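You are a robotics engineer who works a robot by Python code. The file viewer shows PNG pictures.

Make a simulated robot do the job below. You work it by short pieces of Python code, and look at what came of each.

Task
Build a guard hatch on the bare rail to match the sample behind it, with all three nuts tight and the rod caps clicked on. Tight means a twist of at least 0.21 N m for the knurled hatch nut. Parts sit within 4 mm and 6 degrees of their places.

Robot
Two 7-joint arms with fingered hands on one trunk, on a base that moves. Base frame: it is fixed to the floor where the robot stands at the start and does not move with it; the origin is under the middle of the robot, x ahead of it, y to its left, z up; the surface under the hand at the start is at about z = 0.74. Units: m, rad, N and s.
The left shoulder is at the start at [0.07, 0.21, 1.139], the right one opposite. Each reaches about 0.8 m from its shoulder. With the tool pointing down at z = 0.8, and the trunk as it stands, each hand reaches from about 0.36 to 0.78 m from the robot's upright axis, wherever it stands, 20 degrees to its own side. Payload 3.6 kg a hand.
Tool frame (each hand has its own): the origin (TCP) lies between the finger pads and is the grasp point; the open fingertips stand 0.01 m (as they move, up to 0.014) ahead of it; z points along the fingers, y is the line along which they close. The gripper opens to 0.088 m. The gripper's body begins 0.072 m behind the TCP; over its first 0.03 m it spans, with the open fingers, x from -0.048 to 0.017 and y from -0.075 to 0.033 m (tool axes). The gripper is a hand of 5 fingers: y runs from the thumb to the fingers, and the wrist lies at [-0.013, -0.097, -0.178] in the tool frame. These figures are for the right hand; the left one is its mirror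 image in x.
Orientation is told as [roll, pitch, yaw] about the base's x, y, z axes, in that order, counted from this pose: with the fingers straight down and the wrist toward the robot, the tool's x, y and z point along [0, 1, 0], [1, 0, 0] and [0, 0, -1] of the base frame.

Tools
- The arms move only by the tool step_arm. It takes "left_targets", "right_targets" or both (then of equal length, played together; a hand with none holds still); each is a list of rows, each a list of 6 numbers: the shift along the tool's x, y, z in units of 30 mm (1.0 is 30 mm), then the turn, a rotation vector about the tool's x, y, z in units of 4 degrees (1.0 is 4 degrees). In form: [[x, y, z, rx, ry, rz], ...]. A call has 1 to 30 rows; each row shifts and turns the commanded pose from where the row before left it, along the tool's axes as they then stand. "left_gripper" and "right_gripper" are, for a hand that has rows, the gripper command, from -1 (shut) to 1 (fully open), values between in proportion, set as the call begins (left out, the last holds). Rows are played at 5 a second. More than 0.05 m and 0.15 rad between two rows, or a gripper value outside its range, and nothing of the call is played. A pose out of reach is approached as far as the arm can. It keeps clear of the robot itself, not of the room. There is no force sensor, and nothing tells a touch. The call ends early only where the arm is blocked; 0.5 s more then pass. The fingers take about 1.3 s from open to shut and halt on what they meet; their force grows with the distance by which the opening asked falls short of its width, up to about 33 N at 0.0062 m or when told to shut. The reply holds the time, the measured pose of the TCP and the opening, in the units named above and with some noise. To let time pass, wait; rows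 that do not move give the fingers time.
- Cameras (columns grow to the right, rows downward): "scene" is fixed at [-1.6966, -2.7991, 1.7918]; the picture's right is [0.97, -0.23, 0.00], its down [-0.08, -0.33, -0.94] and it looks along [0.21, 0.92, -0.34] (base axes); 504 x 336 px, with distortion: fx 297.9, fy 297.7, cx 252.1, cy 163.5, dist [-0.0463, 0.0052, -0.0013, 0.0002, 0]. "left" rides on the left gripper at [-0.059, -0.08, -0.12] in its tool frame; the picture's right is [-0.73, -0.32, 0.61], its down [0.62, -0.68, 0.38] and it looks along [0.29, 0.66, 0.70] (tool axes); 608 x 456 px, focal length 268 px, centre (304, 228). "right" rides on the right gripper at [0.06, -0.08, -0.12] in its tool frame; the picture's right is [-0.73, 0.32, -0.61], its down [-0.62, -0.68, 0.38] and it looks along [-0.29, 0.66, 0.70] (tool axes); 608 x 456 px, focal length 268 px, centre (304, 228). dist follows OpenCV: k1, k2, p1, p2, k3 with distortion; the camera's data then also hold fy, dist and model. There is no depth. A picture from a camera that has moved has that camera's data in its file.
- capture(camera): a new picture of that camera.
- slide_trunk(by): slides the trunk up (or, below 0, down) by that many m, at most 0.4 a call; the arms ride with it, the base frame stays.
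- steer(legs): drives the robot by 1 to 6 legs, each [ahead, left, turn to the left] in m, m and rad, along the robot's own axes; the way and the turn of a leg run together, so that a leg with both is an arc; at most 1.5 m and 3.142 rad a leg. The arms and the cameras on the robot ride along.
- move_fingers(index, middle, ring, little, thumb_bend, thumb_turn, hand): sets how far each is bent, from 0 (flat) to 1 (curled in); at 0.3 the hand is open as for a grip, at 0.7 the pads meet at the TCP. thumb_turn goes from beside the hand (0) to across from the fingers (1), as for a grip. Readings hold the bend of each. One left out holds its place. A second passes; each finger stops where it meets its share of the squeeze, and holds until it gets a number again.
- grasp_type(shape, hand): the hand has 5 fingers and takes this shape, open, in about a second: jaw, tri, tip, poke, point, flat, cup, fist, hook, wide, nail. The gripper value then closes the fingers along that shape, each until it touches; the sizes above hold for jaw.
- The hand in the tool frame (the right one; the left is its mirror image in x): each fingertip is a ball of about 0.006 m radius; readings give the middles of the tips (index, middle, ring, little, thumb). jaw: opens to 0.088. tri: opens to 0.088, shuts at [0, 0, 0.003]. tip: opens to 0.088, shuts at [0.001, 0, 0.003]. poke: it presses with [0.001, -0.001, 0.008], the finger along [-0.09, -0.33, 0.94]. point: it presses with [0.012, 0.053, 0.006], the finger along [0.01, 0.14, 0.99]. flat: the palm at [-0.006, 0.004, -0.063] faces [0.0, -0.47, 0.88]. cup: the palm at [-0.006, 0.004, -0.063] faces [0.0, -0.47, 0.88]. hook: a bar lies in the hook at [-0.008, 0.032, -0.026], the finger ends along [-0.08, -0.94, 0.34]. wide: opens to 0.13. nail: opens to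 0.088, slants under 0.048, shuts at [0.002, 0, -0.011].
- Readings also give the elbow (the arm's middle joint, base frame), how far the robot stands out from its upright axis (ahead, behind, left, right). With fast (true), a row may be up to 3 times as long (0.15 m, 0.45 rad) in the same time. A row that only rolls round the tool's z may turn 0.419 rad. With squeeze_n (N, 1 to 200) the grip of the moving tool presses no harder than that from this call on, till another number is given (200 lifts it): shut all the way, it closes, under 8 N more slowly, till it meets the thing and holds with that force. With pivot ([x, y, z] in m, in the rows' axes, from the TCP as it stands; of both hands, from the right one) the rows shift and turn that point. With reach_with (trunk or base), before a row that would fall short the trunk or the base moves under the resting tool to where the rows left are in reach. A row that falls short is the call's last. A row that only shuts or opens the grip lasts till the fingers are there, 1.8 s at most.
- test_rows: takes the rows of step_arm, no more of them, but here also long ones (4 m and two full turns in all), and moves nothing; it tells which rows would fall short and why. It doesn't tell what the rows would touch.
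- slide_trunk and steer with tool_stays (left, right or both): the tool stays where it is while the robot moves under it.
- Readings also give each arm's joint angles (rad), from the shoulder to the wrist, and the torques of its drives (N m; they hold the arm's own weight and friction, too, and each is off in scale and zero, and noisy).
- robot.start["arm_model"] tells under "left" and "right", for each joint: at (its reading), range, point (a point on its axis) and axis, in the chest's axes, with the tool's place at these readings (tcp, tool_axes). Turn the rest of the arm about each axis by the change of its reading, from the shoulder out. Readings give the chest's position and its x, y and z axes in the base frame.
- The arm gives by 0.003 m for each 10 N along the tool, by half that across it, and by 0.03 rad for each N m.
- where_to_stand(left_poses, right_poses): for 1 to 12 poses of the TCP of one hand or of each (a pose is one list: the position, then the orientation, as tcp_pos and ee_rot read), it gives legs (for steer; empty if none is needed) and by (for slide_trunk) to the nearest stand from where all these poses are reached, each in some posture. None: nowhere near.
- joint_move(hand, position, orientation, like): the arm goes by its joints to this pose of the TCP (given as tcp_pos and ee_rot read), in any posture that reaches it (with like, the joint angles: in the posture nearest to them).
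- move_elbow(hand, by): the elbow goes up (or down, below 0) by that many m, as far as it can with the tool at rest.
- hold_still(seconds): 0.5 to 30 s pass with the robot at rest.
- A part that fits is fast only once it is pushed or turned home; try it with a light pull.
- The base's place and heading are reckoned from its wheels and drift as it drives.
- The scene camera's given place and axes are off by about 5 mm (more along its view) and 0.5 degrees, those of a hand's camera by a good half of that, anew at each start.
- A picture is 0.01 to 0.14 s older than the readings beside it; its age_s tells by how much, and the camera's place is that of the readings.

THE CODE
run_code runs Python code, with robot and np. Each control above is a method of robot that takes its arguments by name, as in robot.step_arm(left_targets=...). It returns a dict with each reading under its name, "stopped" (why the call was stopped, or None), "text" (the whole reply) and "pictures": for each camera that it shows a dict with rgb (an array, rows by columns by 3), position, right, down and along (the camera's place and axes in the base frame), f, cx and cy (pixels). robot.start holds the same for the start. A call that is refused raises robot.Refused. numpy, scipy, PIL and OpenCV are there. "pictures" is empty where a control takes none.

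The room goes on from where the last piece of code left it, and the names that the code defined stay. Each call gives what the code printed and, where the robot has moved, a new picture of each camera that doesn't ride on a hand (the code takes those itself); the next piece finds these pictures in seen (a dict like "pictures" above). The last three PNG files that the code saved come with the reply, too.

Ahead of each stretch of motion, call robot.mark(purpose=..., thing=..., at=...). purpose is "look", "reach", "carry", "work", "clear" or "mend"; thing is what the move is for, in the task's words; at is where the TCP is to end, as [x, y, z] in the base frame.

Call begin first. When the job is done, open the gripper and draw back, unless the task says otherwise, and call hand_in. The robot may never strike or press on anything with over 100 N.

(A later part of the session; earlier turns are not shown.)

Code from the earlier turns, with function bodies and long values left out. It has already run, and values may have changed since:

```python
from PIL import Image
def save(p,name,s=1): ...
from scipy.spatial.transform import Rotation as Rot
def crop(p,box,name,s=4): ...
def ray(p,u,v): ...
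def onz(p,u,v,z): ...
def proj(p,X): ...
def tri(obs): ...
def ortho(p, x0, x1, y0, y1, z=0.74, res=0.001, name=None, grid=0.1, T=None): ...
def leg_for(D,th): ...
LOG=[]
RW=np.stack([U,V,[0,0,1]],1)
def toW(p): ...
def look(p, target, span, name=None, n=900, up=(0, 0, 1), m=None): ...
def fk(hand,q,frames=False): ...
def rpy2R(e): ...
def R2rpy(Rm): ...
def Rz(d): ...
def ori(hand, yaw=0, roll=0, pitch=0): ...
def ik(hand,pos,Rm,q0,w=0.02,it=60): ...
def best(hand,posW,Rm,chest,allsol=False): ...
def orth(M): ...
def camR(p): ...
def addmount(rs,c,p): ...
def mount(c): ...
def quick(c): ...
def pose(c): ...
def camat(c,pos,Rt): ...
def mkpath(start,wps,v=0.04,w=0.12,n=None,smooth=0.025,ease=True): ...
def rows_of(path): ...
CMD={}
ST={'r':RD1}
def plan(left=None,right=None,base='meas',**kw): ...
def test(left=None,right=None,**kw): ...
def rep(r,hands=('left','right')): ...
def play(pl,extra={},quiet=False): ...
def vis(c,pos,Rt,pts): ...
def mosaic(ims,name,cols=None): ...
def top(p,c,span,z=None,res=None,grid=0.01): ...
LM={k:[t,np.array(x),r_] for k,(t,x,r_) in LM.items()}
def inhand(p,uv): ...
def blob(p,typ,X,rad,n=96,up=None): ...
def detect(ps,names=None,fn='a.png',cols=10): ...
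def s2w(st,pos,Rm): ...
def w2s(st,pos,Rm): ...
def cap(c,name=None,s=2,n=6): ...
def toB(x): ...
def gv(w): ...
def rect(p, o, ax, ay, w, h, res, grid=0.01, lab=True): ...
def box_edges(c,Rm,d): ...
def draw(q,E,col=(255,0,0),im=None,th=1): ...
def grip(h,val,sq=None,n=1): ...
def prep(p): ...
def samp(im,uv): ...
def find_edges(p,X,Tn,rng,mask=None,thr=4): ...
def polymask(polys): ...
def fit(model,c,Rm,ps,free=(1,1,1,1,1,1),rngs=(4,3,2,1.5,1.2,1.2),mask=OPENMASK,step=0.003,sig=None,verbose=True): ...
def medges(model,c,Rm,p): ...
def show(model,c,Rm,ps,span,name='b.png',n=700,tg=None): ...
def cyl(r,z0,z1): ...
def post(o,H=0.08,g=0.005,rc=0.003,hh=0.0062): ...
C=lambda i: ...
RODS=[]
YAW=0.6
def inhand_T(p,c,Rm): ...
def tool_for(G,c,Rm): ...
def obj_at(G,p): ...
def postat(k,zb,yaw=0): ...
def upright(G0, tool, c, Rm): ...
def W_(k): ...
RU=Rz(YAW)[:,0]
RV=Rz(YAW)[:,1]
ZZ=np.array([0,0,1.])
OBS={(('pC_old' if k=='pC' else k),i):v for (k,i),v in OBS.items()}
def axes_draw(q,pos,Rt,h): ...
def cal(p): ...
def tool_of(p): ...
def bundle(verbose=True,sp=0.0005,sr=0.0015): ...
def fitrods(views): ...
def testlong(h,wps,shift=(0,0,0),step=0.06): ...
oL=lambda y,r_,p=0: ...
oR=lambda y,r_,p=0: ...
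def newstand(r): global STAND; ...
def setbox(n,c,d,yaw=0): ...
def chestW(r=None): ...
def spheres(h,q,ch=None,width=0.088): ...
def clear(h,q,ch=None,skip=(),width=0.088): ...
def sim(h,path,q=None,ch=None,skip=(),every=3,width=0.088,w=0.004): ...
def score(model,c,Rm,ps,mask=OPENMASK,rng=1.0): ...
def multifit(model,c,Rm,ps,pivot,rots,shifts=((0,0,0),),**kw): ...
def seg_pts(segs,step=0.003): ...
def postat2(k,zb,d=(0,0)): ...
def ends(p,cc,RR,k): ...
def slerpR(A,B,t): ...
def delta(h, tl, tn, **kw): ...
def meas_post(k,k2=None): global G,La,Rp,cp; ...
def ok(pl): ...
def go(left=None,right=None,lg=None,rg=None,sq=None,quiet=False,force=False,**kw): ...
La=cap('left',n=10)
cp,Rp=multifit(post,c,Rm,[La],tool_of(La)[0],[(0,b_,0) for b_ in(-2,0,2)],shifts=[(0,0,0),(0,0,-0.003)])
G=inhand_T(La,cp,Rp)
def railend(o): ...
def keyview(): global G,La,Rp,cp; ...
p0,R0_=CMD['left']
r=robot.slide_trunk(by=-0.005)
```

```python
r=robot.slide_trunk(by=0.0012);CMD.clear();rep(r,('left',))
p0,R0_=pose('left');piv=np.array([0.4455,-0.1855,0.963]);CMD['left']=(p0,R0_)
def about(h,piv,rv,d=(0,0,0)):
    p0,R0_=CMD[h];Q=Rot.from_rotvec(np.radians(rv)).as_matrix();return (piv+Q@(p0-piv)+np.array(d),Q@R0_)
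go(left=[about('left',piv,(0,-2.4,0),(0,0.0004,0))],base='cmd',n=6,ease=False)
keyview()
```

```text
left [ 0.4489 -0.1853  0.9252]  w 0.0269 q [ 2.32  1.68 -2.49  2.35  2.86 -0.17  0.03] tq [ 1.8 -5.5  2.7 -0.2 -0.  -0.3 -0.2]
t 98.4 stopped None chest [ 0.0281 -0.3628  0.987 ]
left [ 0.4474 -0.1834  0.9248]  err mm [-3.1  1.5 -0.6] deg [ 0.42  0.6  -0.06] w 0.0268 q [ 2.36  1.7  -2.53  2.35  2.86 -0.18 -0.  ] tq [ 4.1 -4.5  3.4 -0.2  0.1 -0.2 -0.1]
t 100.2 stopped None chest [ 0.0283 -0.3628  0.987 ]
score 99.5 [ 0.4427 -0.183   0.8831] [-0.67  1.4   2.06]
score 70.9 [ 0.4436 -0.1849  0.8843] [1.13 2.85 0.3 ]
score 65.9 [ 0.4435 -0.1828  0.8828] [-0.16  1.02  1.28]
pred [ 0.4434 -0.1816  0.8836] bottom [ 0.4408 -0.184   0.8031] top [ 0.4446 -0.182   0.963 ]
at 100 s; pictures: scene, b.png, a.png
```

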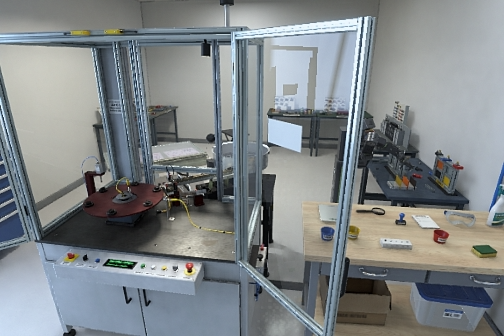

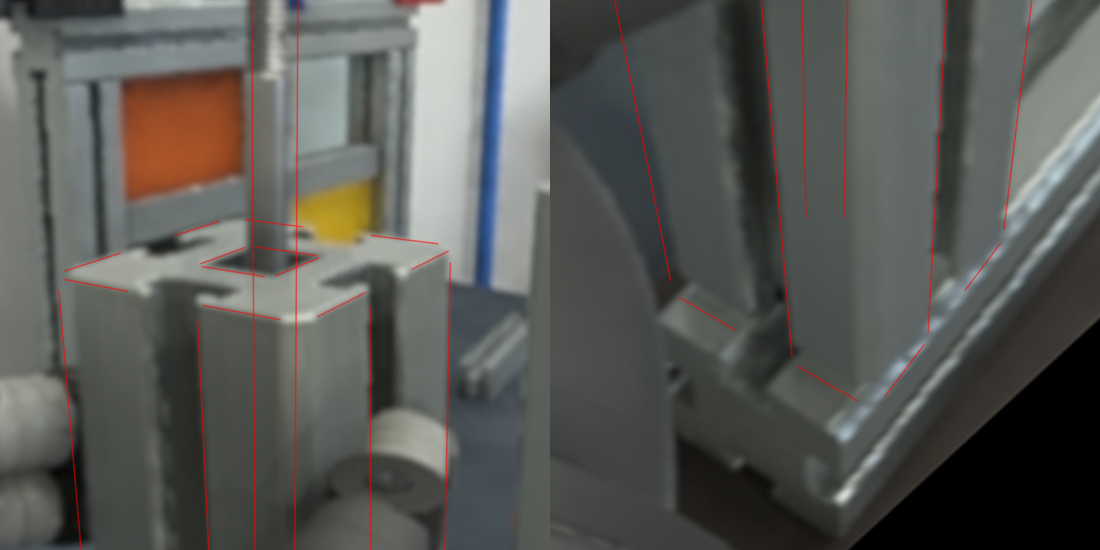

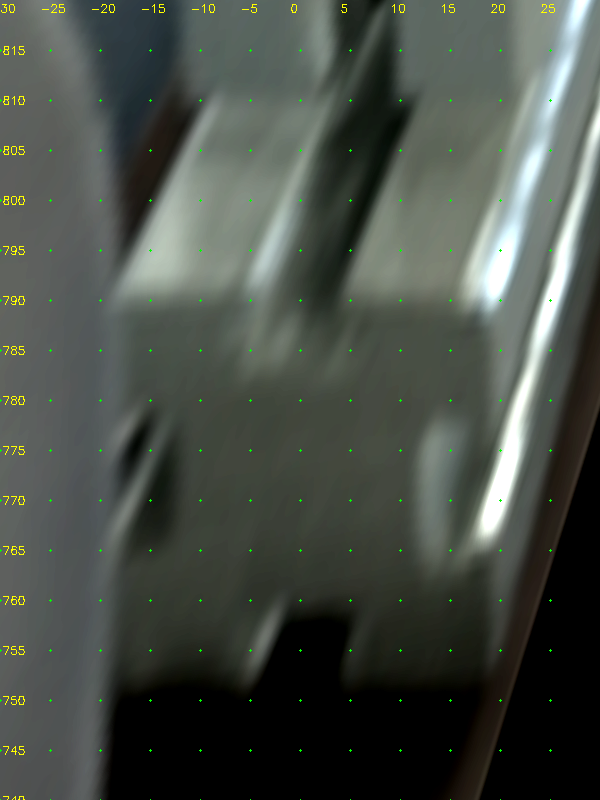

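```python
robot.mark(purpose='mend',thing='post',at=toB((0.444,-0.183,0.855)))
grip('left',gv(0.064))
r=robot.slide_trunk(by=-0.07,tool_stays='right');CMD.clear();rep(r)
print('elbow',RW.T@np.array(ST['r']['left_elbow']),clear('left',ST['r']['left_joint angles'],width=0.064)[:3])
La=cap('left',n=10)
cp,Rp=multifit(post,(0.4435,-0.185,0.883),Rz(1),[La],np.array([0.4435,-0.185,0.803]),[(a,b_,0) for a in(-1,1) for b_ in(-1,0,1)],shifts=[(0,0,0),(-0.002,0,0)]);b=cp-Rp[:,2]*0.08;print('bottom',b,'top',cp+Rp[:,2]*0.08)
show(post,cp,Rp,[La],0.24,n=900,tg=cp-[0,0,0.02])
im=rect(La,W_(0)+0.022*RV,-RU,ZZ,(-0.03,0.03),(0.74,0.82),0.0001,grid=0.005)
im=np.clip((im.astype(float)-30)*2.2,0,255).astype(np.uint8);Image.fromarray(im).save('a.png');print(La['position'])
```

```text
left [ 0.4485 -0.1824  0.9244]  err mm [-2.   2.5 -1. ] deg [ 0.55  0.81 -0.07] w 0.0636 q [ 2.35  1.7  -2.53  2.35  2.86 -0.18  0.  ] tq [ 4.1 -4.7  4.   0.2  0.2  0.  -0.2]
t 102.2 stopped None chest [ 0.0283 -0.3626  0.987 ]
[[-0.0065, 0.0376, 0.0032], [0.0071, 0.0373, 0.003], [0.0218, -0.006, -0.046], [0.0304, -0.0077, -0.0531], [-0.0002, -0.0398, 0.0021]] [0.41, 0.41, 0.95, 0.97, 0.42, 0.99]
left [ 0.4486 -0.1836  0.8544]  w 0.0636 q [ 2.39  1.7  -2.57  2.34  2.86 -0.17 -0.01] tq [ 4.7 -4.6  3.9  0.2  0.3 -0.  -0.1]
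right [ 0.4185 -0.6623  0.8963]  w 0.0773 q [ 0.4   2.35 -0.33  2.26  2.42 -0.56  0.31] tq [ 2.5  7.3  4.5 -3.4 -0.   0.4  0.2]
t 103.9 stopped None chest [ 0.0285 -0.3611  0.9196]
elbow [0.0986 0.1549 0.8853] [(0.023, 'rod1', 'thumb'), (0.034, 'toprail', 'wrist'), (0.054, 'rail', 'fing')]
score 89.9 [ 0.4417 -0.1853  0.8807] [-0.35 -0.63  1.59]
score 87.2 [ 0.4424 -0.1861  0.8809] [-1.19 -1.28  1.7 ]
score 87.1 [ 0.4424 -0.1861  0.8809] [-1.19 -1.28  1.71]
bottom [ 0.4426 -0.1858  0.8007] top [ 0.4408 -0.1849  0.9607]
[ 0.3621 -0.0732  0.9302]
at 104 s; pictures: scene, b.png, a.png
```

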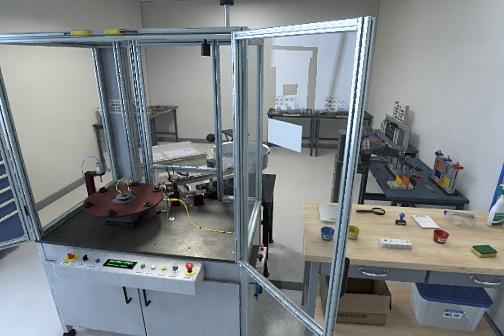

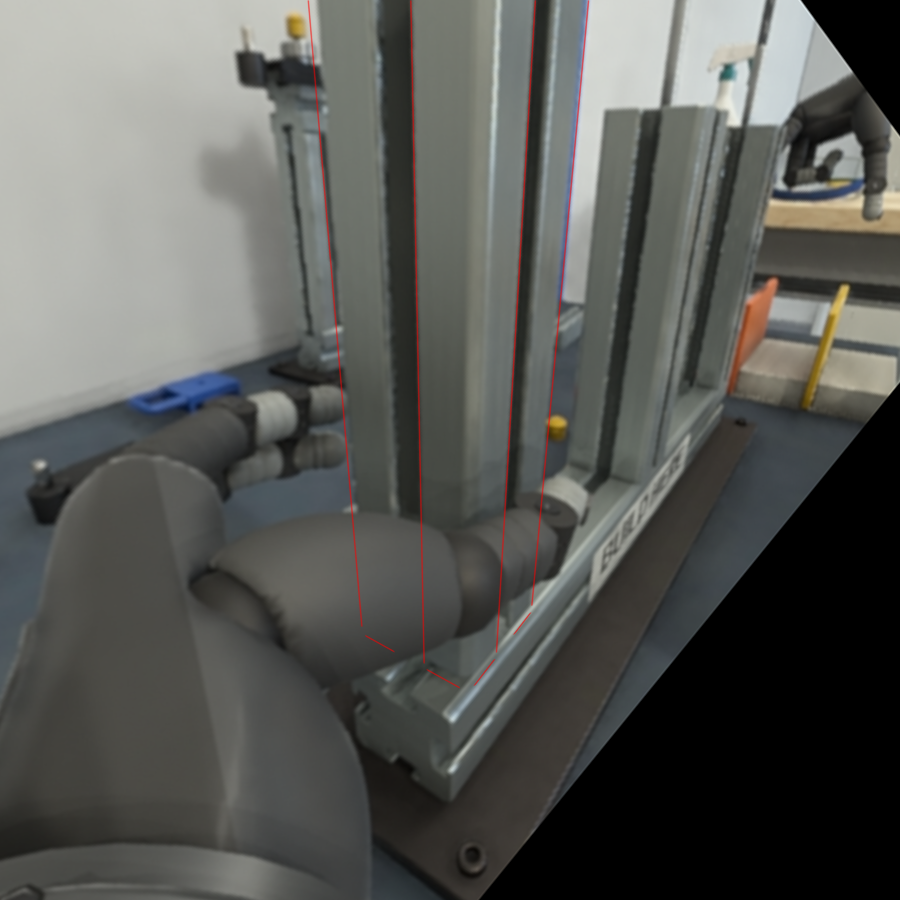

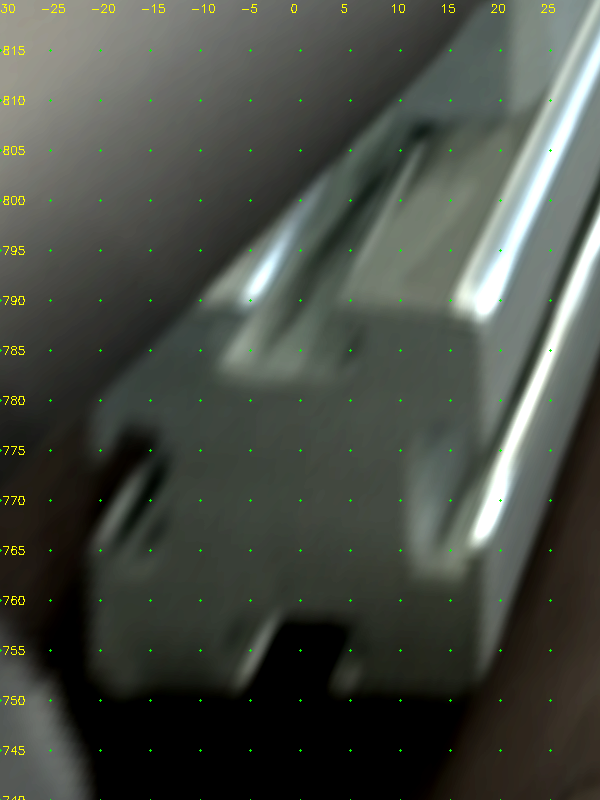

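```python
grip('left',-1,15)
def lowview():
    global La,cp,Rp
    La=cap('left',n=10)
    cp,Rp=multifit(post,(0.4445,-0.1855,0.8825),Rz(1),[La],np.array([0.4435,-0.185,0.803]),[(a,b_,0) for a in(-1,1) for b_ in(-1,1)],shifts=[(0,0,0),(-0.002,0,0),(0.002,0,0)],free=(1,1,0,1,1,1));b=cp-Rp[:,2]*0.08;print('bottom',b,'top',cp+Rp[:,2]*0.08)
    show(post,cp,Rp,[La],0.2,n=700,tg=cp-[0,0,0.04])
    im=rect(La,W_(0)+0.022*RV,-RU,ZZ,(-0.03,0.04),(0.74,0.83),0.00012,grid=0.005)
    im2=rect(La,W_(0)-0.019*RU,-RV,ZZ,(-0.035,0.035),(0.74,0.83),0.00012,grid=0.005)
    mosaic([np.clip((i.astype(float)-30)*2.0,0,255).astype(np.uint8) for i in(im,im2)],'a.png');print(La['position'])
lowview()
```

```text
left [ 0.4484 -0.1837  0.8542]  w 0.0297 q [ 2.39  1.7  -2.57  2.35  2.86 -0.17 -0.01] tq [ 4.7 -4.7  4.2  0.   0.2  0.  -0.2]
t 106.1 stopped None chest [ 0.0285 -0.3612  0.9196]
[[-0.0064, 0.0168, 0.0033], [0.0069, 0.0165, 0.0031], [0.0202, -0.0067, -0.0491], [0.0301, -0.0066, -0.0544], [-0.0006, -0.0281, 0.0031]] [0.6, 0.6, 0.97, 0.98, 0.55, 1.0]
score 75.2 [ 0.4446 -0.1874  0.8824] [1.08 0.62 0.32]
score 75.2 [ 0.4446 -0.1874  0.8824] [1.08 0.61 0.32]
score 75.1 [ 0.4446 -0.1874  0.8825] [1.1  0.62 0.31]
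bottom [ 0.4437 -0.1859  0.8025] top [ 0.4455 -0.1889  0.9624]
[ 0.362  -0.0732  0.93  ]
at 106 s; pictures: scene, b.png, a.png
```

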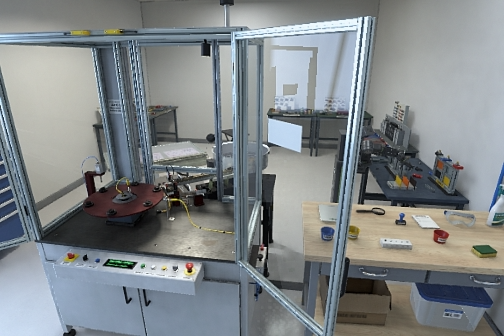

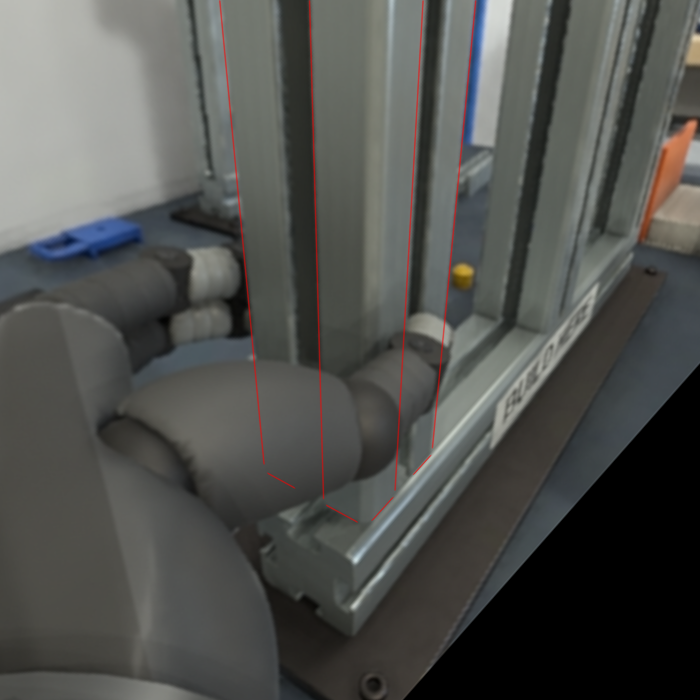

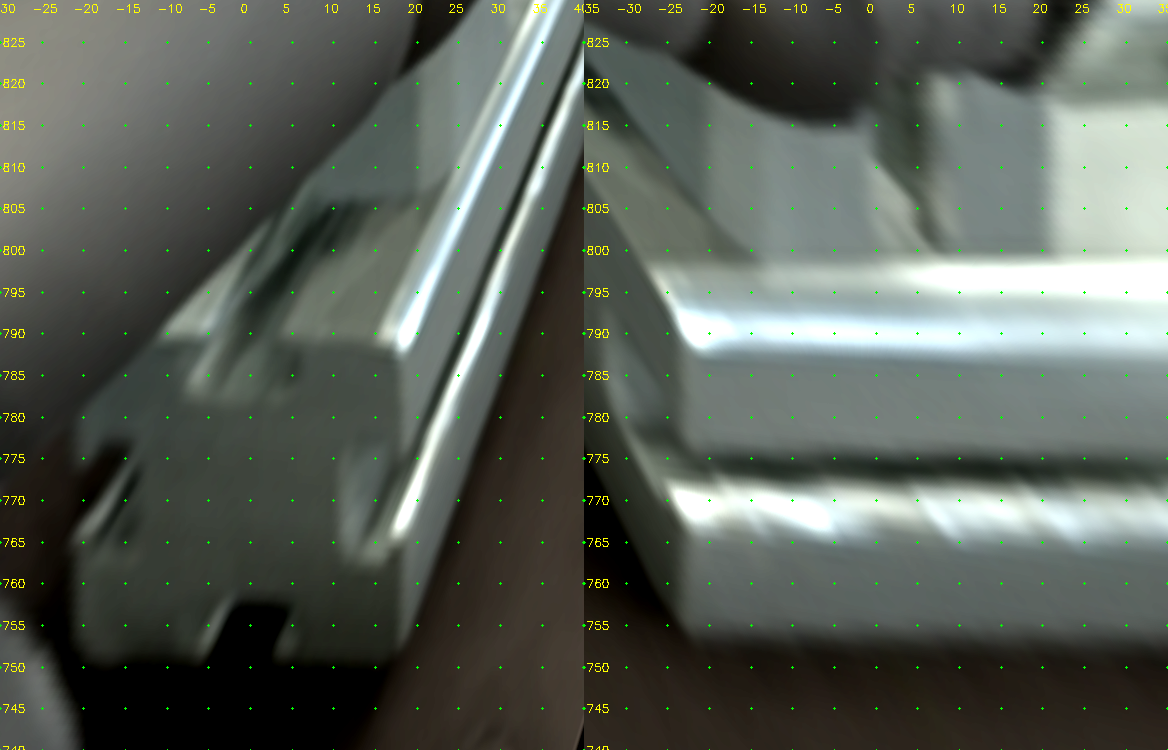

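```python
p0,R0_=pose('left')
go(left=[(p0+[0.0036,-0.0006,-0.0005],R0_)],n=4,ease=False)
r=robot.slide_trunk(by=-0.005,tool_stays='right');CMD.clear();rep(r,('left',))
lowview()
```

```text
left [ 0.4504 -0.1839  0.8554]  err mm [-1.6  0.4  1.6] deg [ 0.   -0.05 -0.15] w 0.0288 q [ 2.4   1.69 -2.58  2.34  2.88 -0.17 -0.03] tq [ 5.4 -5.5  4.8  0.5  0.4  0.1 -0.1]
t 107.2 stopped None chest [ 0.0287 -0.3611  0.9195]
left [ 0.4505 -0.1835  0.8499]  w 0.0288 q [ 2.4   1.69 -2.58  2.34  2.88 -0.17 -0.03] tq [ 5.4 -4.8  5.   0.4  0.3 -0.1 -0.1]
t 107.9 stopped None chest [ 0.0281 -0.3618  0.916 ]
score 70.7 [ 0.4427 -0.183   0.8825] [ 1.1  -0.56  1.35]
score 70.5 [ 0.4427 -0.183   0.8824] [ 1.15 -0.54  1.39]
score 68.8 [ 0.4428 -0.1825  0.8825] [ 0.95 -0.65  2.78]
bottom [ 0.4434 -0.1814  0.8025] top [ 0.4419 -0.1845  0.9625]
[ 0.3641 -0.0729  0.9256]
at 108 s; pictures: scene, b.png, a.png
```

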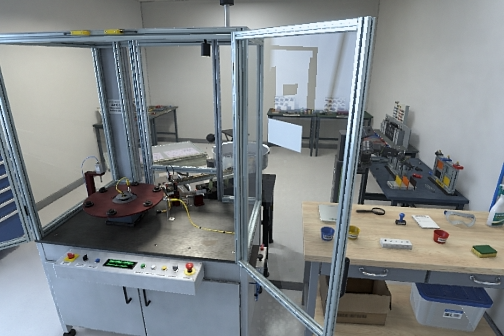

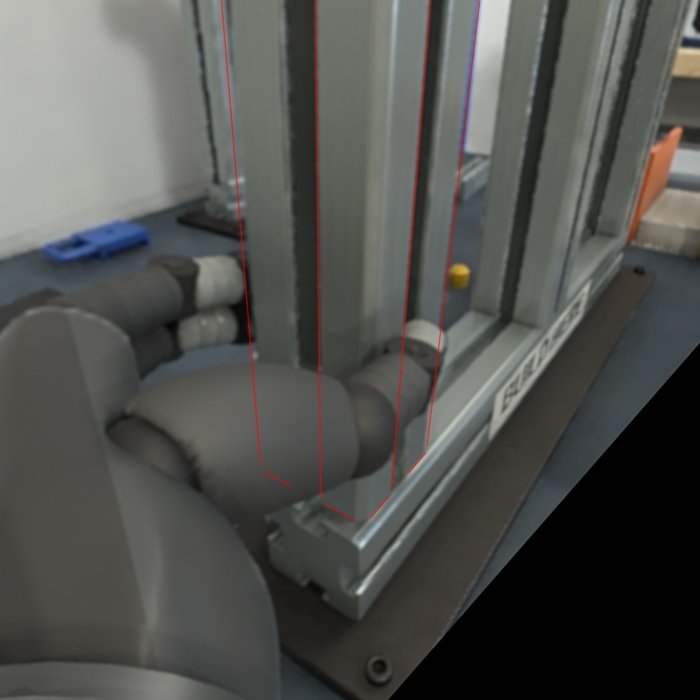

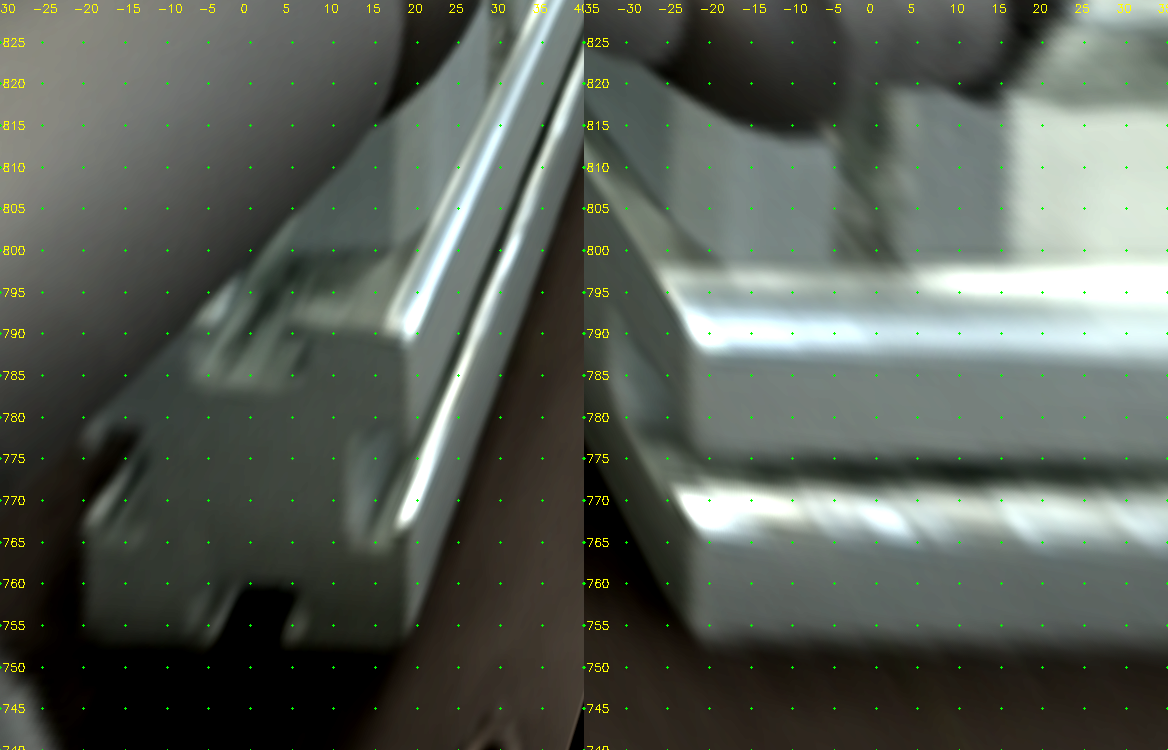

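```python
robot.mark(purpose='carry',thing='post',at=toB(pose('left')[0]-[0,0,0.0105]))
r=robot.slide_trunk(by=-0.0105,tool_stays='right');CMD.clear();rep(r,('left',))
La=cap('left',n=10)
im=rect(La,W_(0)+0.022*RV,-RU,ZZ,(-0.03,0.04),(0.74,0.83),0.00012,grid=0.005)
mosaic([np.clip((im.astype(float)-30)*2.0,0,255).astype(np.uint8),look(La,(0.445,-0.2,0.83),0.22,n=750)['rgb']],'a.png')
```

```text
left [ 0.4505 -0.1835  0.8409]  w 0.0287 q [ 2.4   1.69 -2.58  2.34  2.88 -0.17 -0.02] tq [ 3.7 -5.8  3.2  0.2  0.2 -0.2 -0.2]
t 108.9 stopped None chest [ 0.028  -0.3611  0.9024]
at 109 s; pictures: scene, a.png
```

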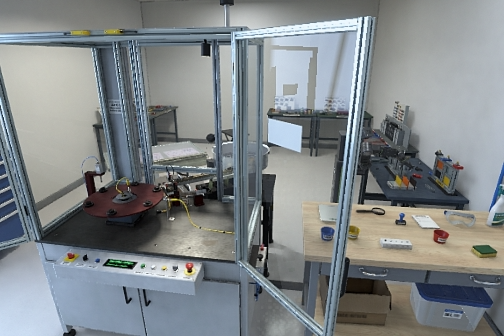

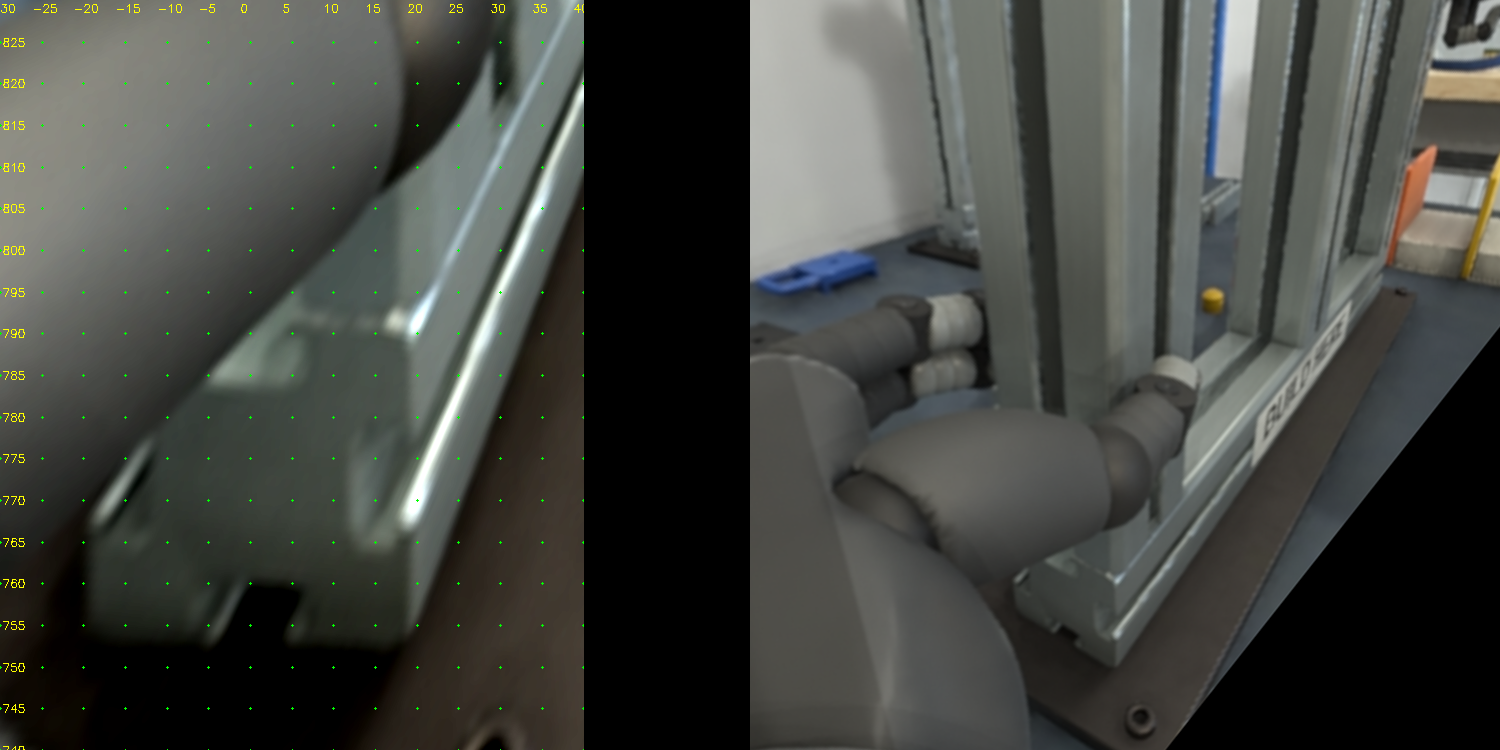

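```python
robot.mark(purpose='clear',thing='post',at=toB(pose('left')[0]+[0,0,0.3]))
grip('left',gv(0.075))
setbox('post1',(RODS[0][0],RODS[0][1],0.868),(0.04,0.04,0.16))
r=robot.slide_trunk(by=0.33,tool_stays='right');CMD.clear();rep(r)
print('elbow',RW.T@np.array(r['left_elbow']),RW.T@np.array(r['right_elbow']))
La=cap('left','left.png');Ra=cap('right','right.png')
```

```text
left [ 0.4523 -0.1833  0.8388]  w 0.0756 q [ 2.4   1.69 -2.58  2.34  2.88 -0.17 -0.02] tq [ 4.4 -5.1  3.8  0.4  0.2  0.  -0.1]
t 110.8 stopped None chest [ 0.0282 -0.3612  0.9023]
[[-0.0076, 0.0434, 0.0039], [0.0067, 0.0432, 0.0029], [0.021, -0.0058, -0.0468], [0.031, -0.0077, -0.052], [0.0003, -0.0448, 0.0033]] [0.35, 0.36, 0.95, 0.97, 0.36, 0.98]
left [ 0.4516 -0.1839  1.1688]  w 0.0757 q [ 2.4   1.69 -2.58  2.34  2.88 -0.17 -0.02] tq [ 4.7 -4.7  4.   0.1  0.2 -0.  -0.2]
right [ 0.4197 -0.662   0.8953]  w 0.0773 q [-0.89  2.32 -0.23  2.19  2.29  0.57  0.1 ] tq [ 8.   6.3  2.6 -0.3 -0.2  0.3  0.2]
t 116.3 stopped None chest [ 0.029  -0.362   1.2322]
elbow [0.1004 0.1536 1.2015] [ 0.2709 -0.8021  1.3378]
at 116 s; pictures: scene, left.png, right.png
```

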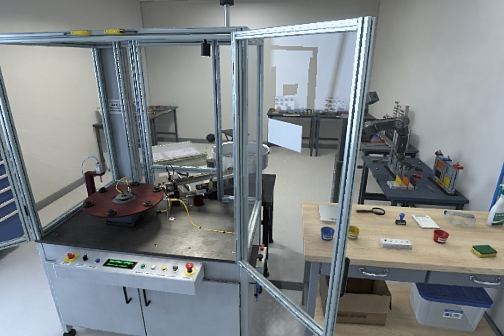

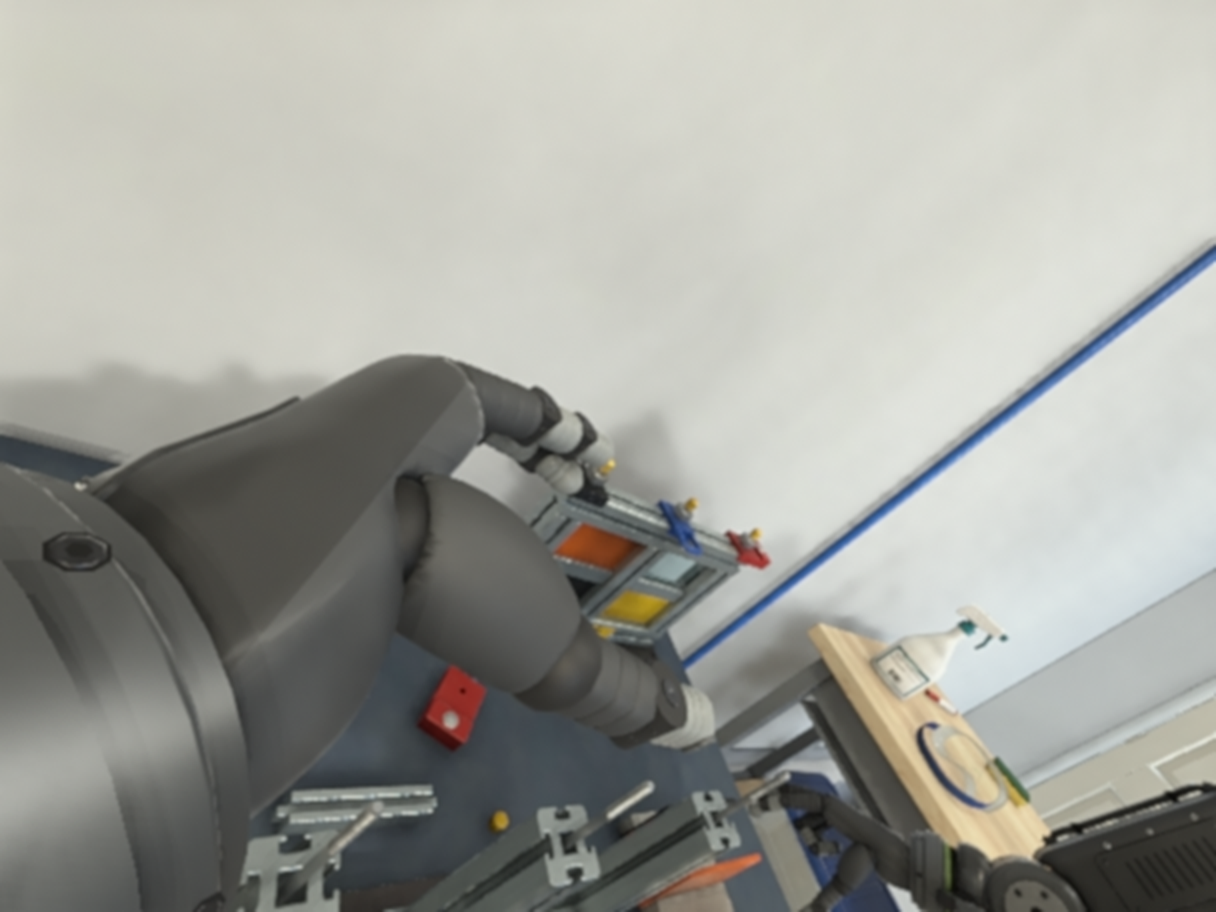

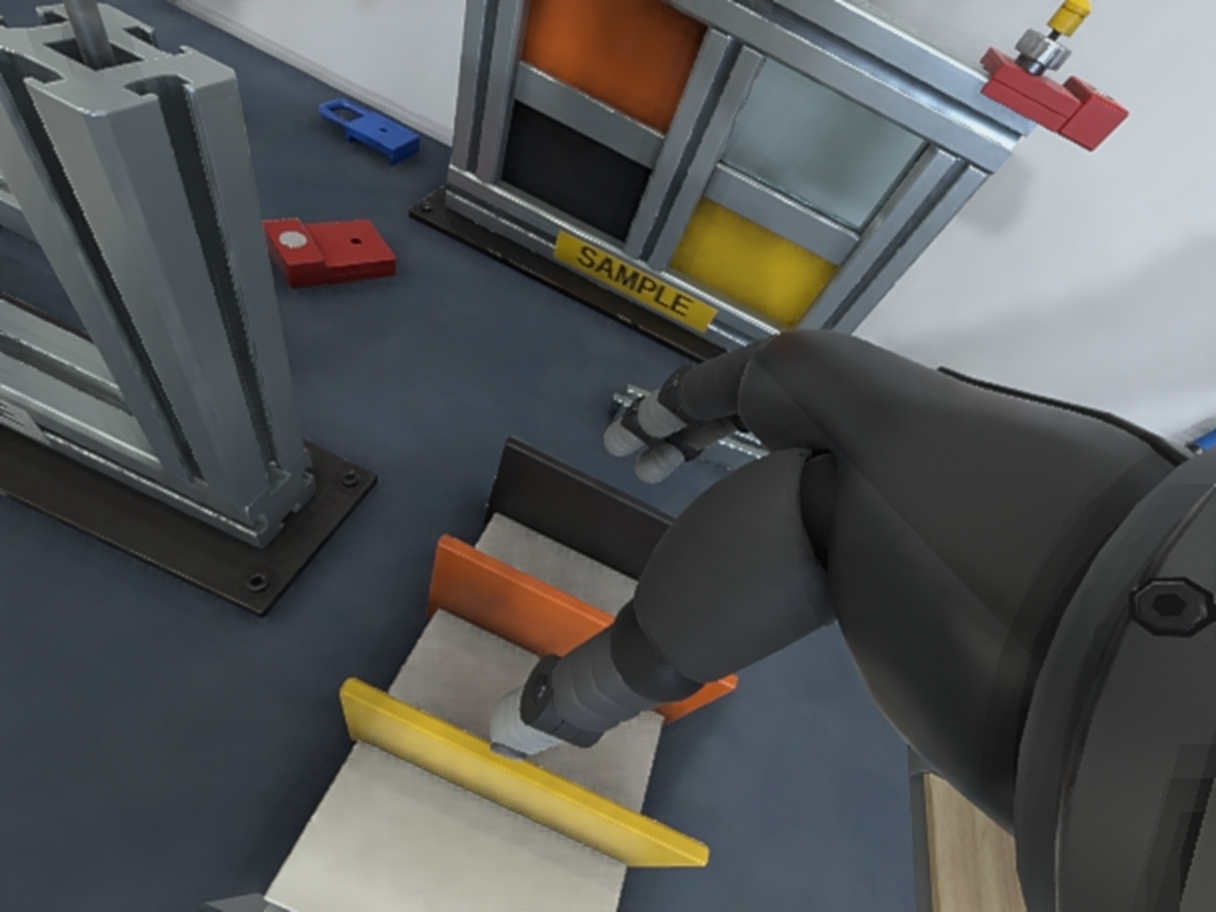

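```python
O=detect([La,Ra],['capB','sc1','sc2','sc3','redh','redb','blueh'],fn='c.png')
for (k,i),uv in O.items(): print(k,i,np.round(proj(C(i),LM[k][1])-uv,2))
print(tri([(Ra,349/2,683/2),(C(20),363/2,762/2)]),tri([(Ra,705/2,853/2),(C(20),577/2,864/2)]))
print(tri([(Ra,444/2,540/2),(C(20),422/2,659/2)]),tri([(Ra,735/2,680/2),(C(20),610/2,748/2)]),tri([(Ra,512/2,440/2),(C(20),470/2,580/2)]))
im=rect(Ra,(0.757,-0.612,0),(0,-1,0),ZZ,(-0.23,0.24),(0.73,1.05),0.00036,grid=0.02)
Image.fromarray(im).save('a.png')
mosaic([ortho(p,0.29,0.53,-0.76,-0.58,z=0.8065,res=0.0003,grid=0.01) for p in(Ra,C(3))],'b.png')
```

```text
capB 59 [-0.26  0.93]
sc1 59 [-1.17 -0.61]
sc2 59 [-0.37  0.42]
sc3 59 [-0.29 -0.09]
sc3 60 [-3.59  0.62]
redh 59 [-0.42  0.73]
redh 60 [-1.54  0.73]
redb 59 [-0.61  0.54]
redb 60 [-1.87  1.19]
blueh 60 [-1.6   0.42]
(array([ 0.3776, -0.6138,  0.8336]), [array([ 0.2, -0.1]), array([-0.1,  0. ])]) (array([ 0.3786, -0.7402,  0.8295]), [array([-0. , -0.1]), array([0. , 0.1])])
(array([ 0.4369, -0.6124,  0.828 ]), [array([-0.3, -0. ]), array([0.2, 0. ])]) (array([ 0.4368, -0.7386,  0.8319]), [array([-0.6, -1. ]), array([0.3, 0.7])]) (array([ 0.4924, -0.6137,  0.8334]), [array([-0.5, -0.1]), array([0.3, 0.1])])
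at 116 s; pictures: c.png, a.png, b.png
```

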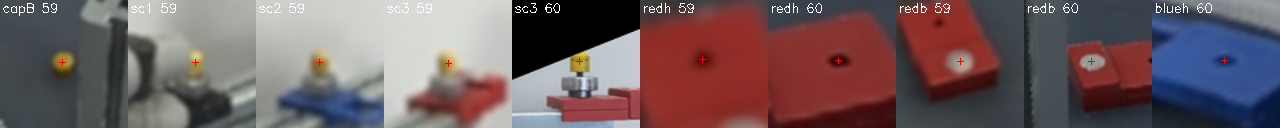

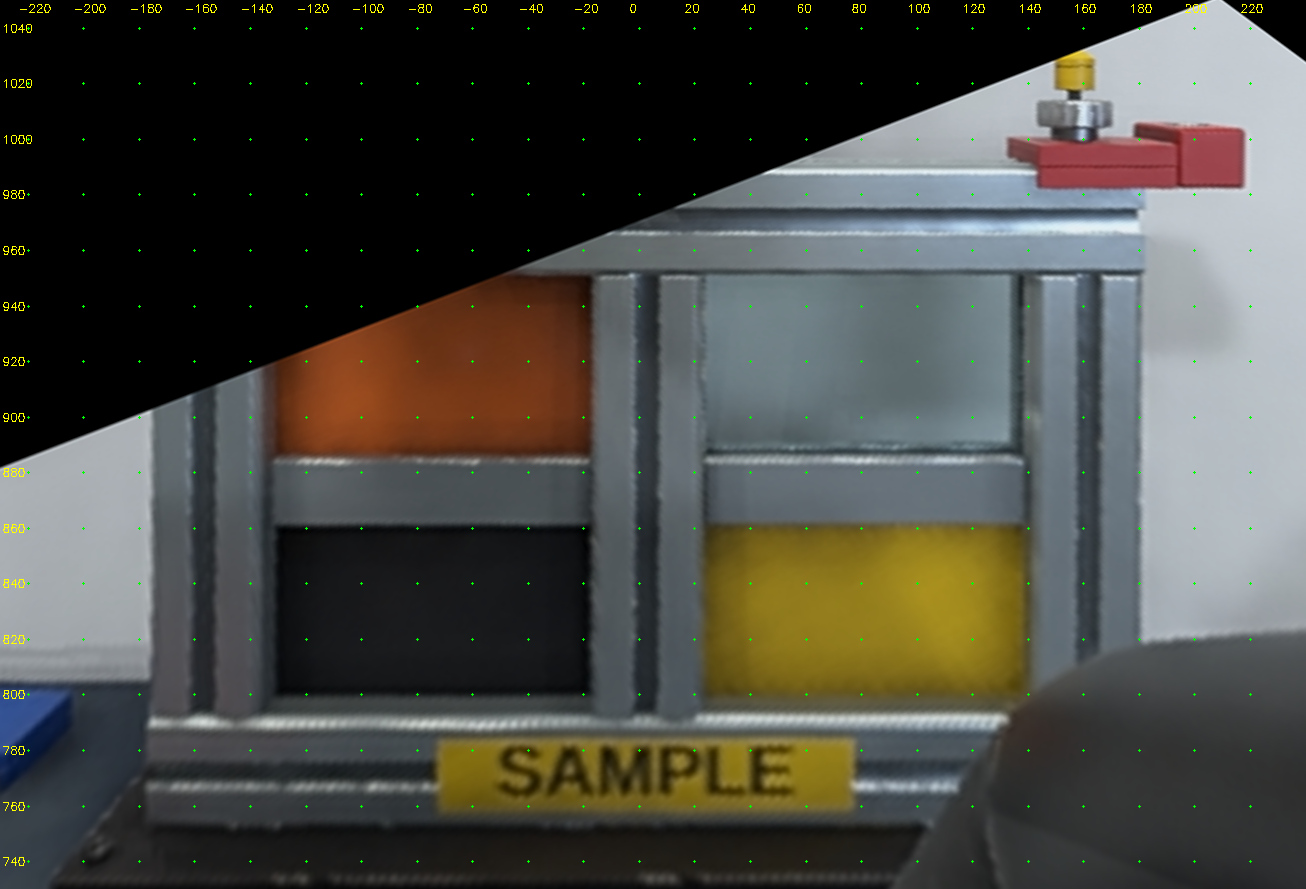

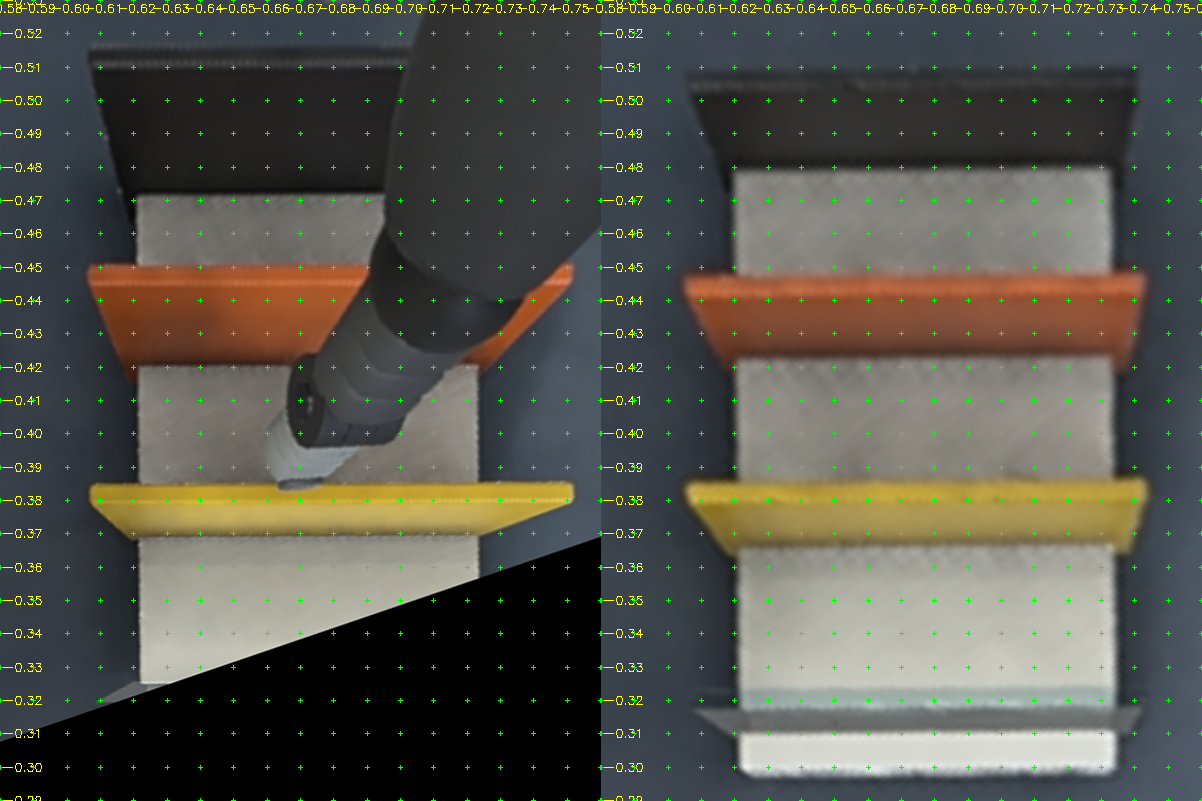

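```python
for k in[('sc1',59),('sc3',60)]: O.pop(k)
OBS.update(O);OBS[('capB',40)]=blob(C(40),'y',LM['capB'][1],0.016)[0];bundle(1)
print(LOG[60]['E']*1e3)
def box(d,skip=()):
    h=np.array(d)/2
    def m(o):
        S=[]
        for ax in range(3):
            a1,a2=[i for i in range(3) if i!=ax]
            for s1 in(-1,1):
                for s2 in(-1,1):
                    v1=o[a1]*s1>h[a1];v2=o[a2]*s2>h[a2]
                    if not(v1 or v2): continue
                    if 'inner' in skip and v1 and v2: continue
                    a=np.zeros(3);a[a1]=s1*h[a1];a[a2]=s2*h[a2];b=a.copy();a[ax]=-h[ax]+min(0.002,h[ax]*0.3);b[ax]=-a[ax]
                    if 'bottom' in skip:
                        if ax!=2 and a[2]<0: continue
                        if ax==2: a[2]=h[2]-0.04
                    S.append((a,b))
        return S
    return m
PAN={}
views=[C(i) for i in(3,20,23,39,60)]
for L_ in(0.127,0.129,0.131):
  for t_ in(0.004,0.005,0.006):
    m=box((t_,L_,0.08),('bottom',));c,Rm=fit(m,(0.378,-0.677,0.7915),Rz(0),views,verbose=False);print(L_,t_,c,np.round(Rot.from_matrix(Rm).as_euler('xyz',degrees=True),2),round(score(m,c,Rm,views),1))
mosaic([rect(C(i),(0,-0.6125,0),(-1,0,0),ZZ,(-0.52,-0.29),(0.73,0.85),0.0003) for i in(17,21,5,60)],'a.png',2)
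```

```text
left [ 2.1 -3.3 -2.3  0.5  0.1  4.7] +- [0.9 1.1 0.8 1.3 1.5 1.2]
right [ 0.8  2.6  3.8  0.9 -4.8 -2. ] +- [0.7 1.  0.8 1.1 1.2 1. ]
stand 0 [-0.5 -4.9  0.  -0.  -0.1  4.6]
stand 2 [-0.5 -0.3 -0.1  0.   0.2 -1.7]
stand 3 [ 1.   1.2 -0.1  0.1  0.2 -0.6]
rms px 0.08994375290900786 E std [0.2 0.2 0.3 0.8 0.8 0.7]
bad []
[-0.2912  0.377  -0.1031 -0.477  -1.1538 -1.2327]
0.127 0.004 [ 0.3748 -0.675   0.7935] [-2.95  4.19 -0.06] 170.7
0.127 0.005 [ 0.3766 -0.6741  0.7896] [-1.28  1.25  0.13] 195.4
0.127 0.006 [ 0.3771 -0.6742  0.7904] [-0.47  0.58  0.28] 172.5
0.129 0.004 [ 0.3756 -0.6749  0.7796] [-4.15  5.14 -0.34] 190.6
0.129 0.005 [ 0.3771 -0.6746  0.7888] [-0.62  0.64  0.27] 205.4
0.129 0.006 [ 0.3775 -0.6752  0.7905] [ 0.74 -0.09  0.8 ] 186.1
0.131 0.004 [ 0.3761 -0.6759  0.7888] [-1.68  3.04  0.23] 200.7
0.131 0.005 [ 0.3777 -0.6753  0.7884] [0.28 0.02 0.5 ] 219.2
0.131 0.006 [ 0.3782 -0.6754  0.786 ] [ 0.96 -0.52  0.68] 197.0
at 116 s; pictures: a.png
```

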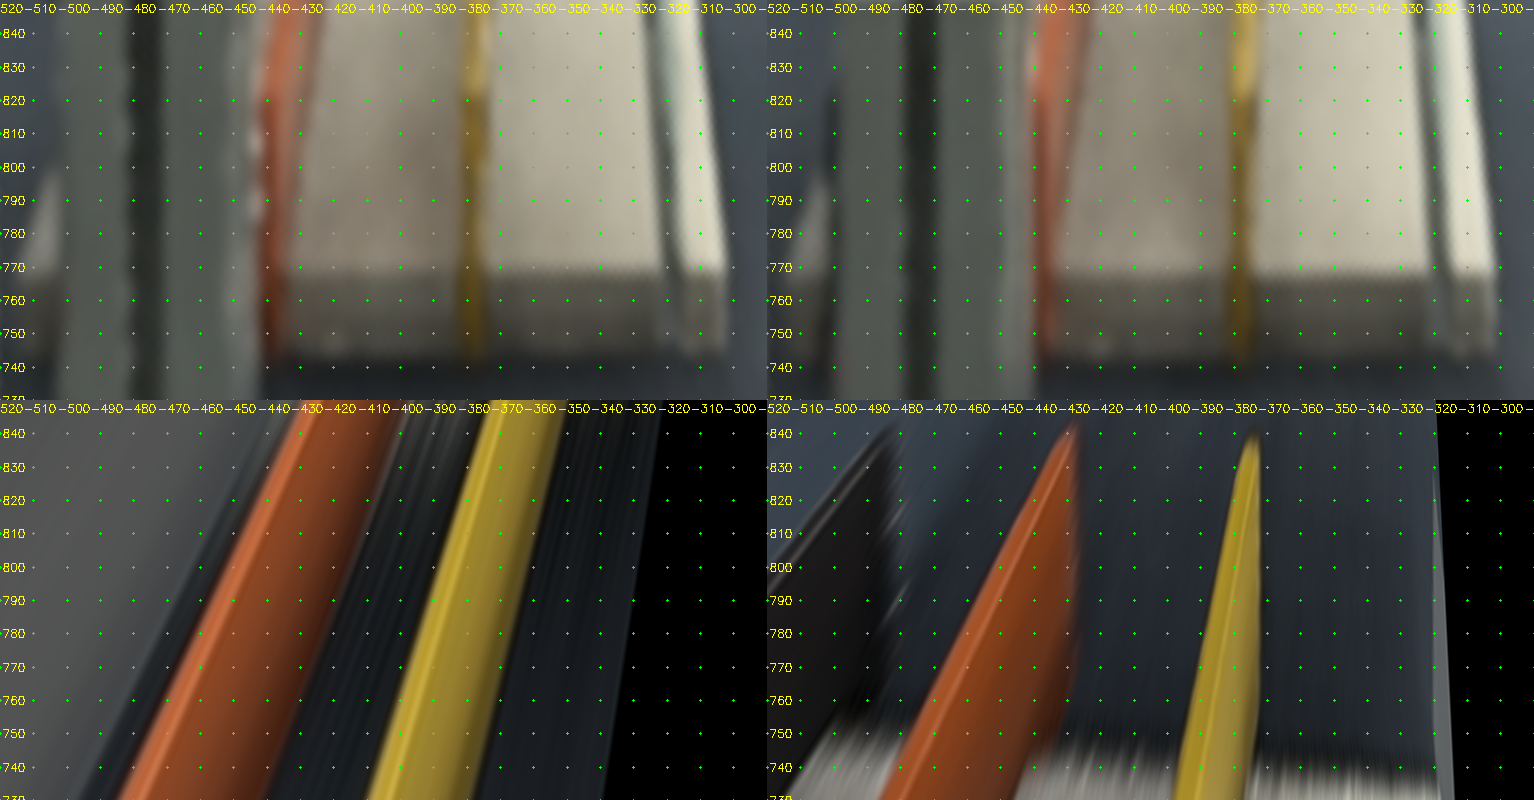

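```python
best_=[]
for L_ in(0.130,0.131,0.132,0.133):
    m=box((0.005,L_,0.08),('bottom',));c,Rm=fit(m,(0.378,-0.6753,0.7885),Rz(0.5),views,verbose=False,free=(1,1,1,0,0,1));print(L_,c,round(score(m,c,Rm,views),1))
Rv=oR(YAW,0)
testlong('right',[((0.378,-0.671,0.87),Rv),((0.378,-0.671,0.815),Rv),((0.378,-0.671,0.95),Rv),((0.42,-0.6,1.12),Rv),((0.447,-0.42,1.12),Rv),((0.447,-0.42,1.0),Rv),((0.447,-0.42,0.85),Rv),((0.447,-0.42,1.1),Rv),((0.495,-0.671,1.0),Rv),((0.495,-0.671,0.815),Rv),((0.45,-0.6,1.12),Rv),((0.446,-0.26,1.12),Rv),((0.446,-0.26,0.85),Rv)])
PT=dict(p1=(0.445,-0.185,0.948),p2=(0.446,-0.345,0.948),p3=(0.447,-0.505,0.948),p2b=(0.446,-0.345,0.79),p3b=(0.447,-0.505,0.79),p1b=(0.445,-0.185,0.79),h2=(0.446,-0.27,1.04),h3=(0.447,-0.43,1.04))
for ps_,o_ in[((0.47,-0.07,1.07),oL(-10,55)),((0.47,-0.07,1.07),oL(-25,45)),((0.45,-0.05,1.05),oL(-20,55))]: vis('left',ps_,o_,PT)
pl=test(left=[((0.47,-0.07,1.08),oL(-20,50))],right=[((0.378,-0.671,0.865),Rv)],v=0.03)
```

```text
0.13 [ 0.3774 -0.6751  0.7901] 212.5
0.131 [ 0.3777 -0.6753  0.7885] 219.5
0.132 [ 0.3779 -0.6755  0.7868] 223.2
0.133 [ 0.3782 -0.6756  0.7849] 226.8
right hand would fall short: row 2, 4, 5, 6, 7, 8, 9, 10, 11, 12, 13 (row 2: joint 1, 5 at its end (1 is at the shoulder); short by 0.025 m and 0.0 rad; another posture of the arm reaches the last pose; with reach_with the robot looks for a place from which the rows are in reach)
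left {'p1': 'ok(384,340)', 'p2': 'ok(466,295)', 'p3': 'ok(518,266)', 'p2b': 'ok(408,347)', 'p3b': 'ok(459,316)', 'p1b': 'ok(335,392)', 'h2': 'ok(485,263)', 'h3': 'ok(546,234)'}
left {'p1': 'ok(391,300)', 'p2': 'ok(452,233)', 'p3': 'ok(490,191)', 'p2b': 'ok(411,294)', 'p3b': 'ok(448,250)', 'p1b': 'ok(358,356)', 'h2': 'ok(464,203)', 'h3': 'ok(511,155)'}
left {'p1': 'ok(378,290)', 'p2': 'ok(441,245)', 'p3': 'ok(478,217)', 'p2b': 'ok(392,304)', 'p3b': 'ok(431,271)', 'p1b': 'hand(333,352)', 'h2': 'ok(459,208)', 'h3': 'ok(502,182)'}
8 rows; every row is in reach
left fingertips at the last pose, as now bent (base frame): [[0.439, -0.27, 1.085], [0.445, -0.262, 1.074], [0.439, -0.194, 1.096], [0.445, -0.186, 1.092], [0.376, -0.208, 1.08]]
right fingertips at the last pose, as now bent (base frame): [[0.151, -0.772, 0.862], [0.147, -0.785, 0.862], [0.094, -0.78, 0.912], [0.091, -0.789, 0.917], [0.064, -0.747, 0.862]]
at 116 s; pictures: scene
```

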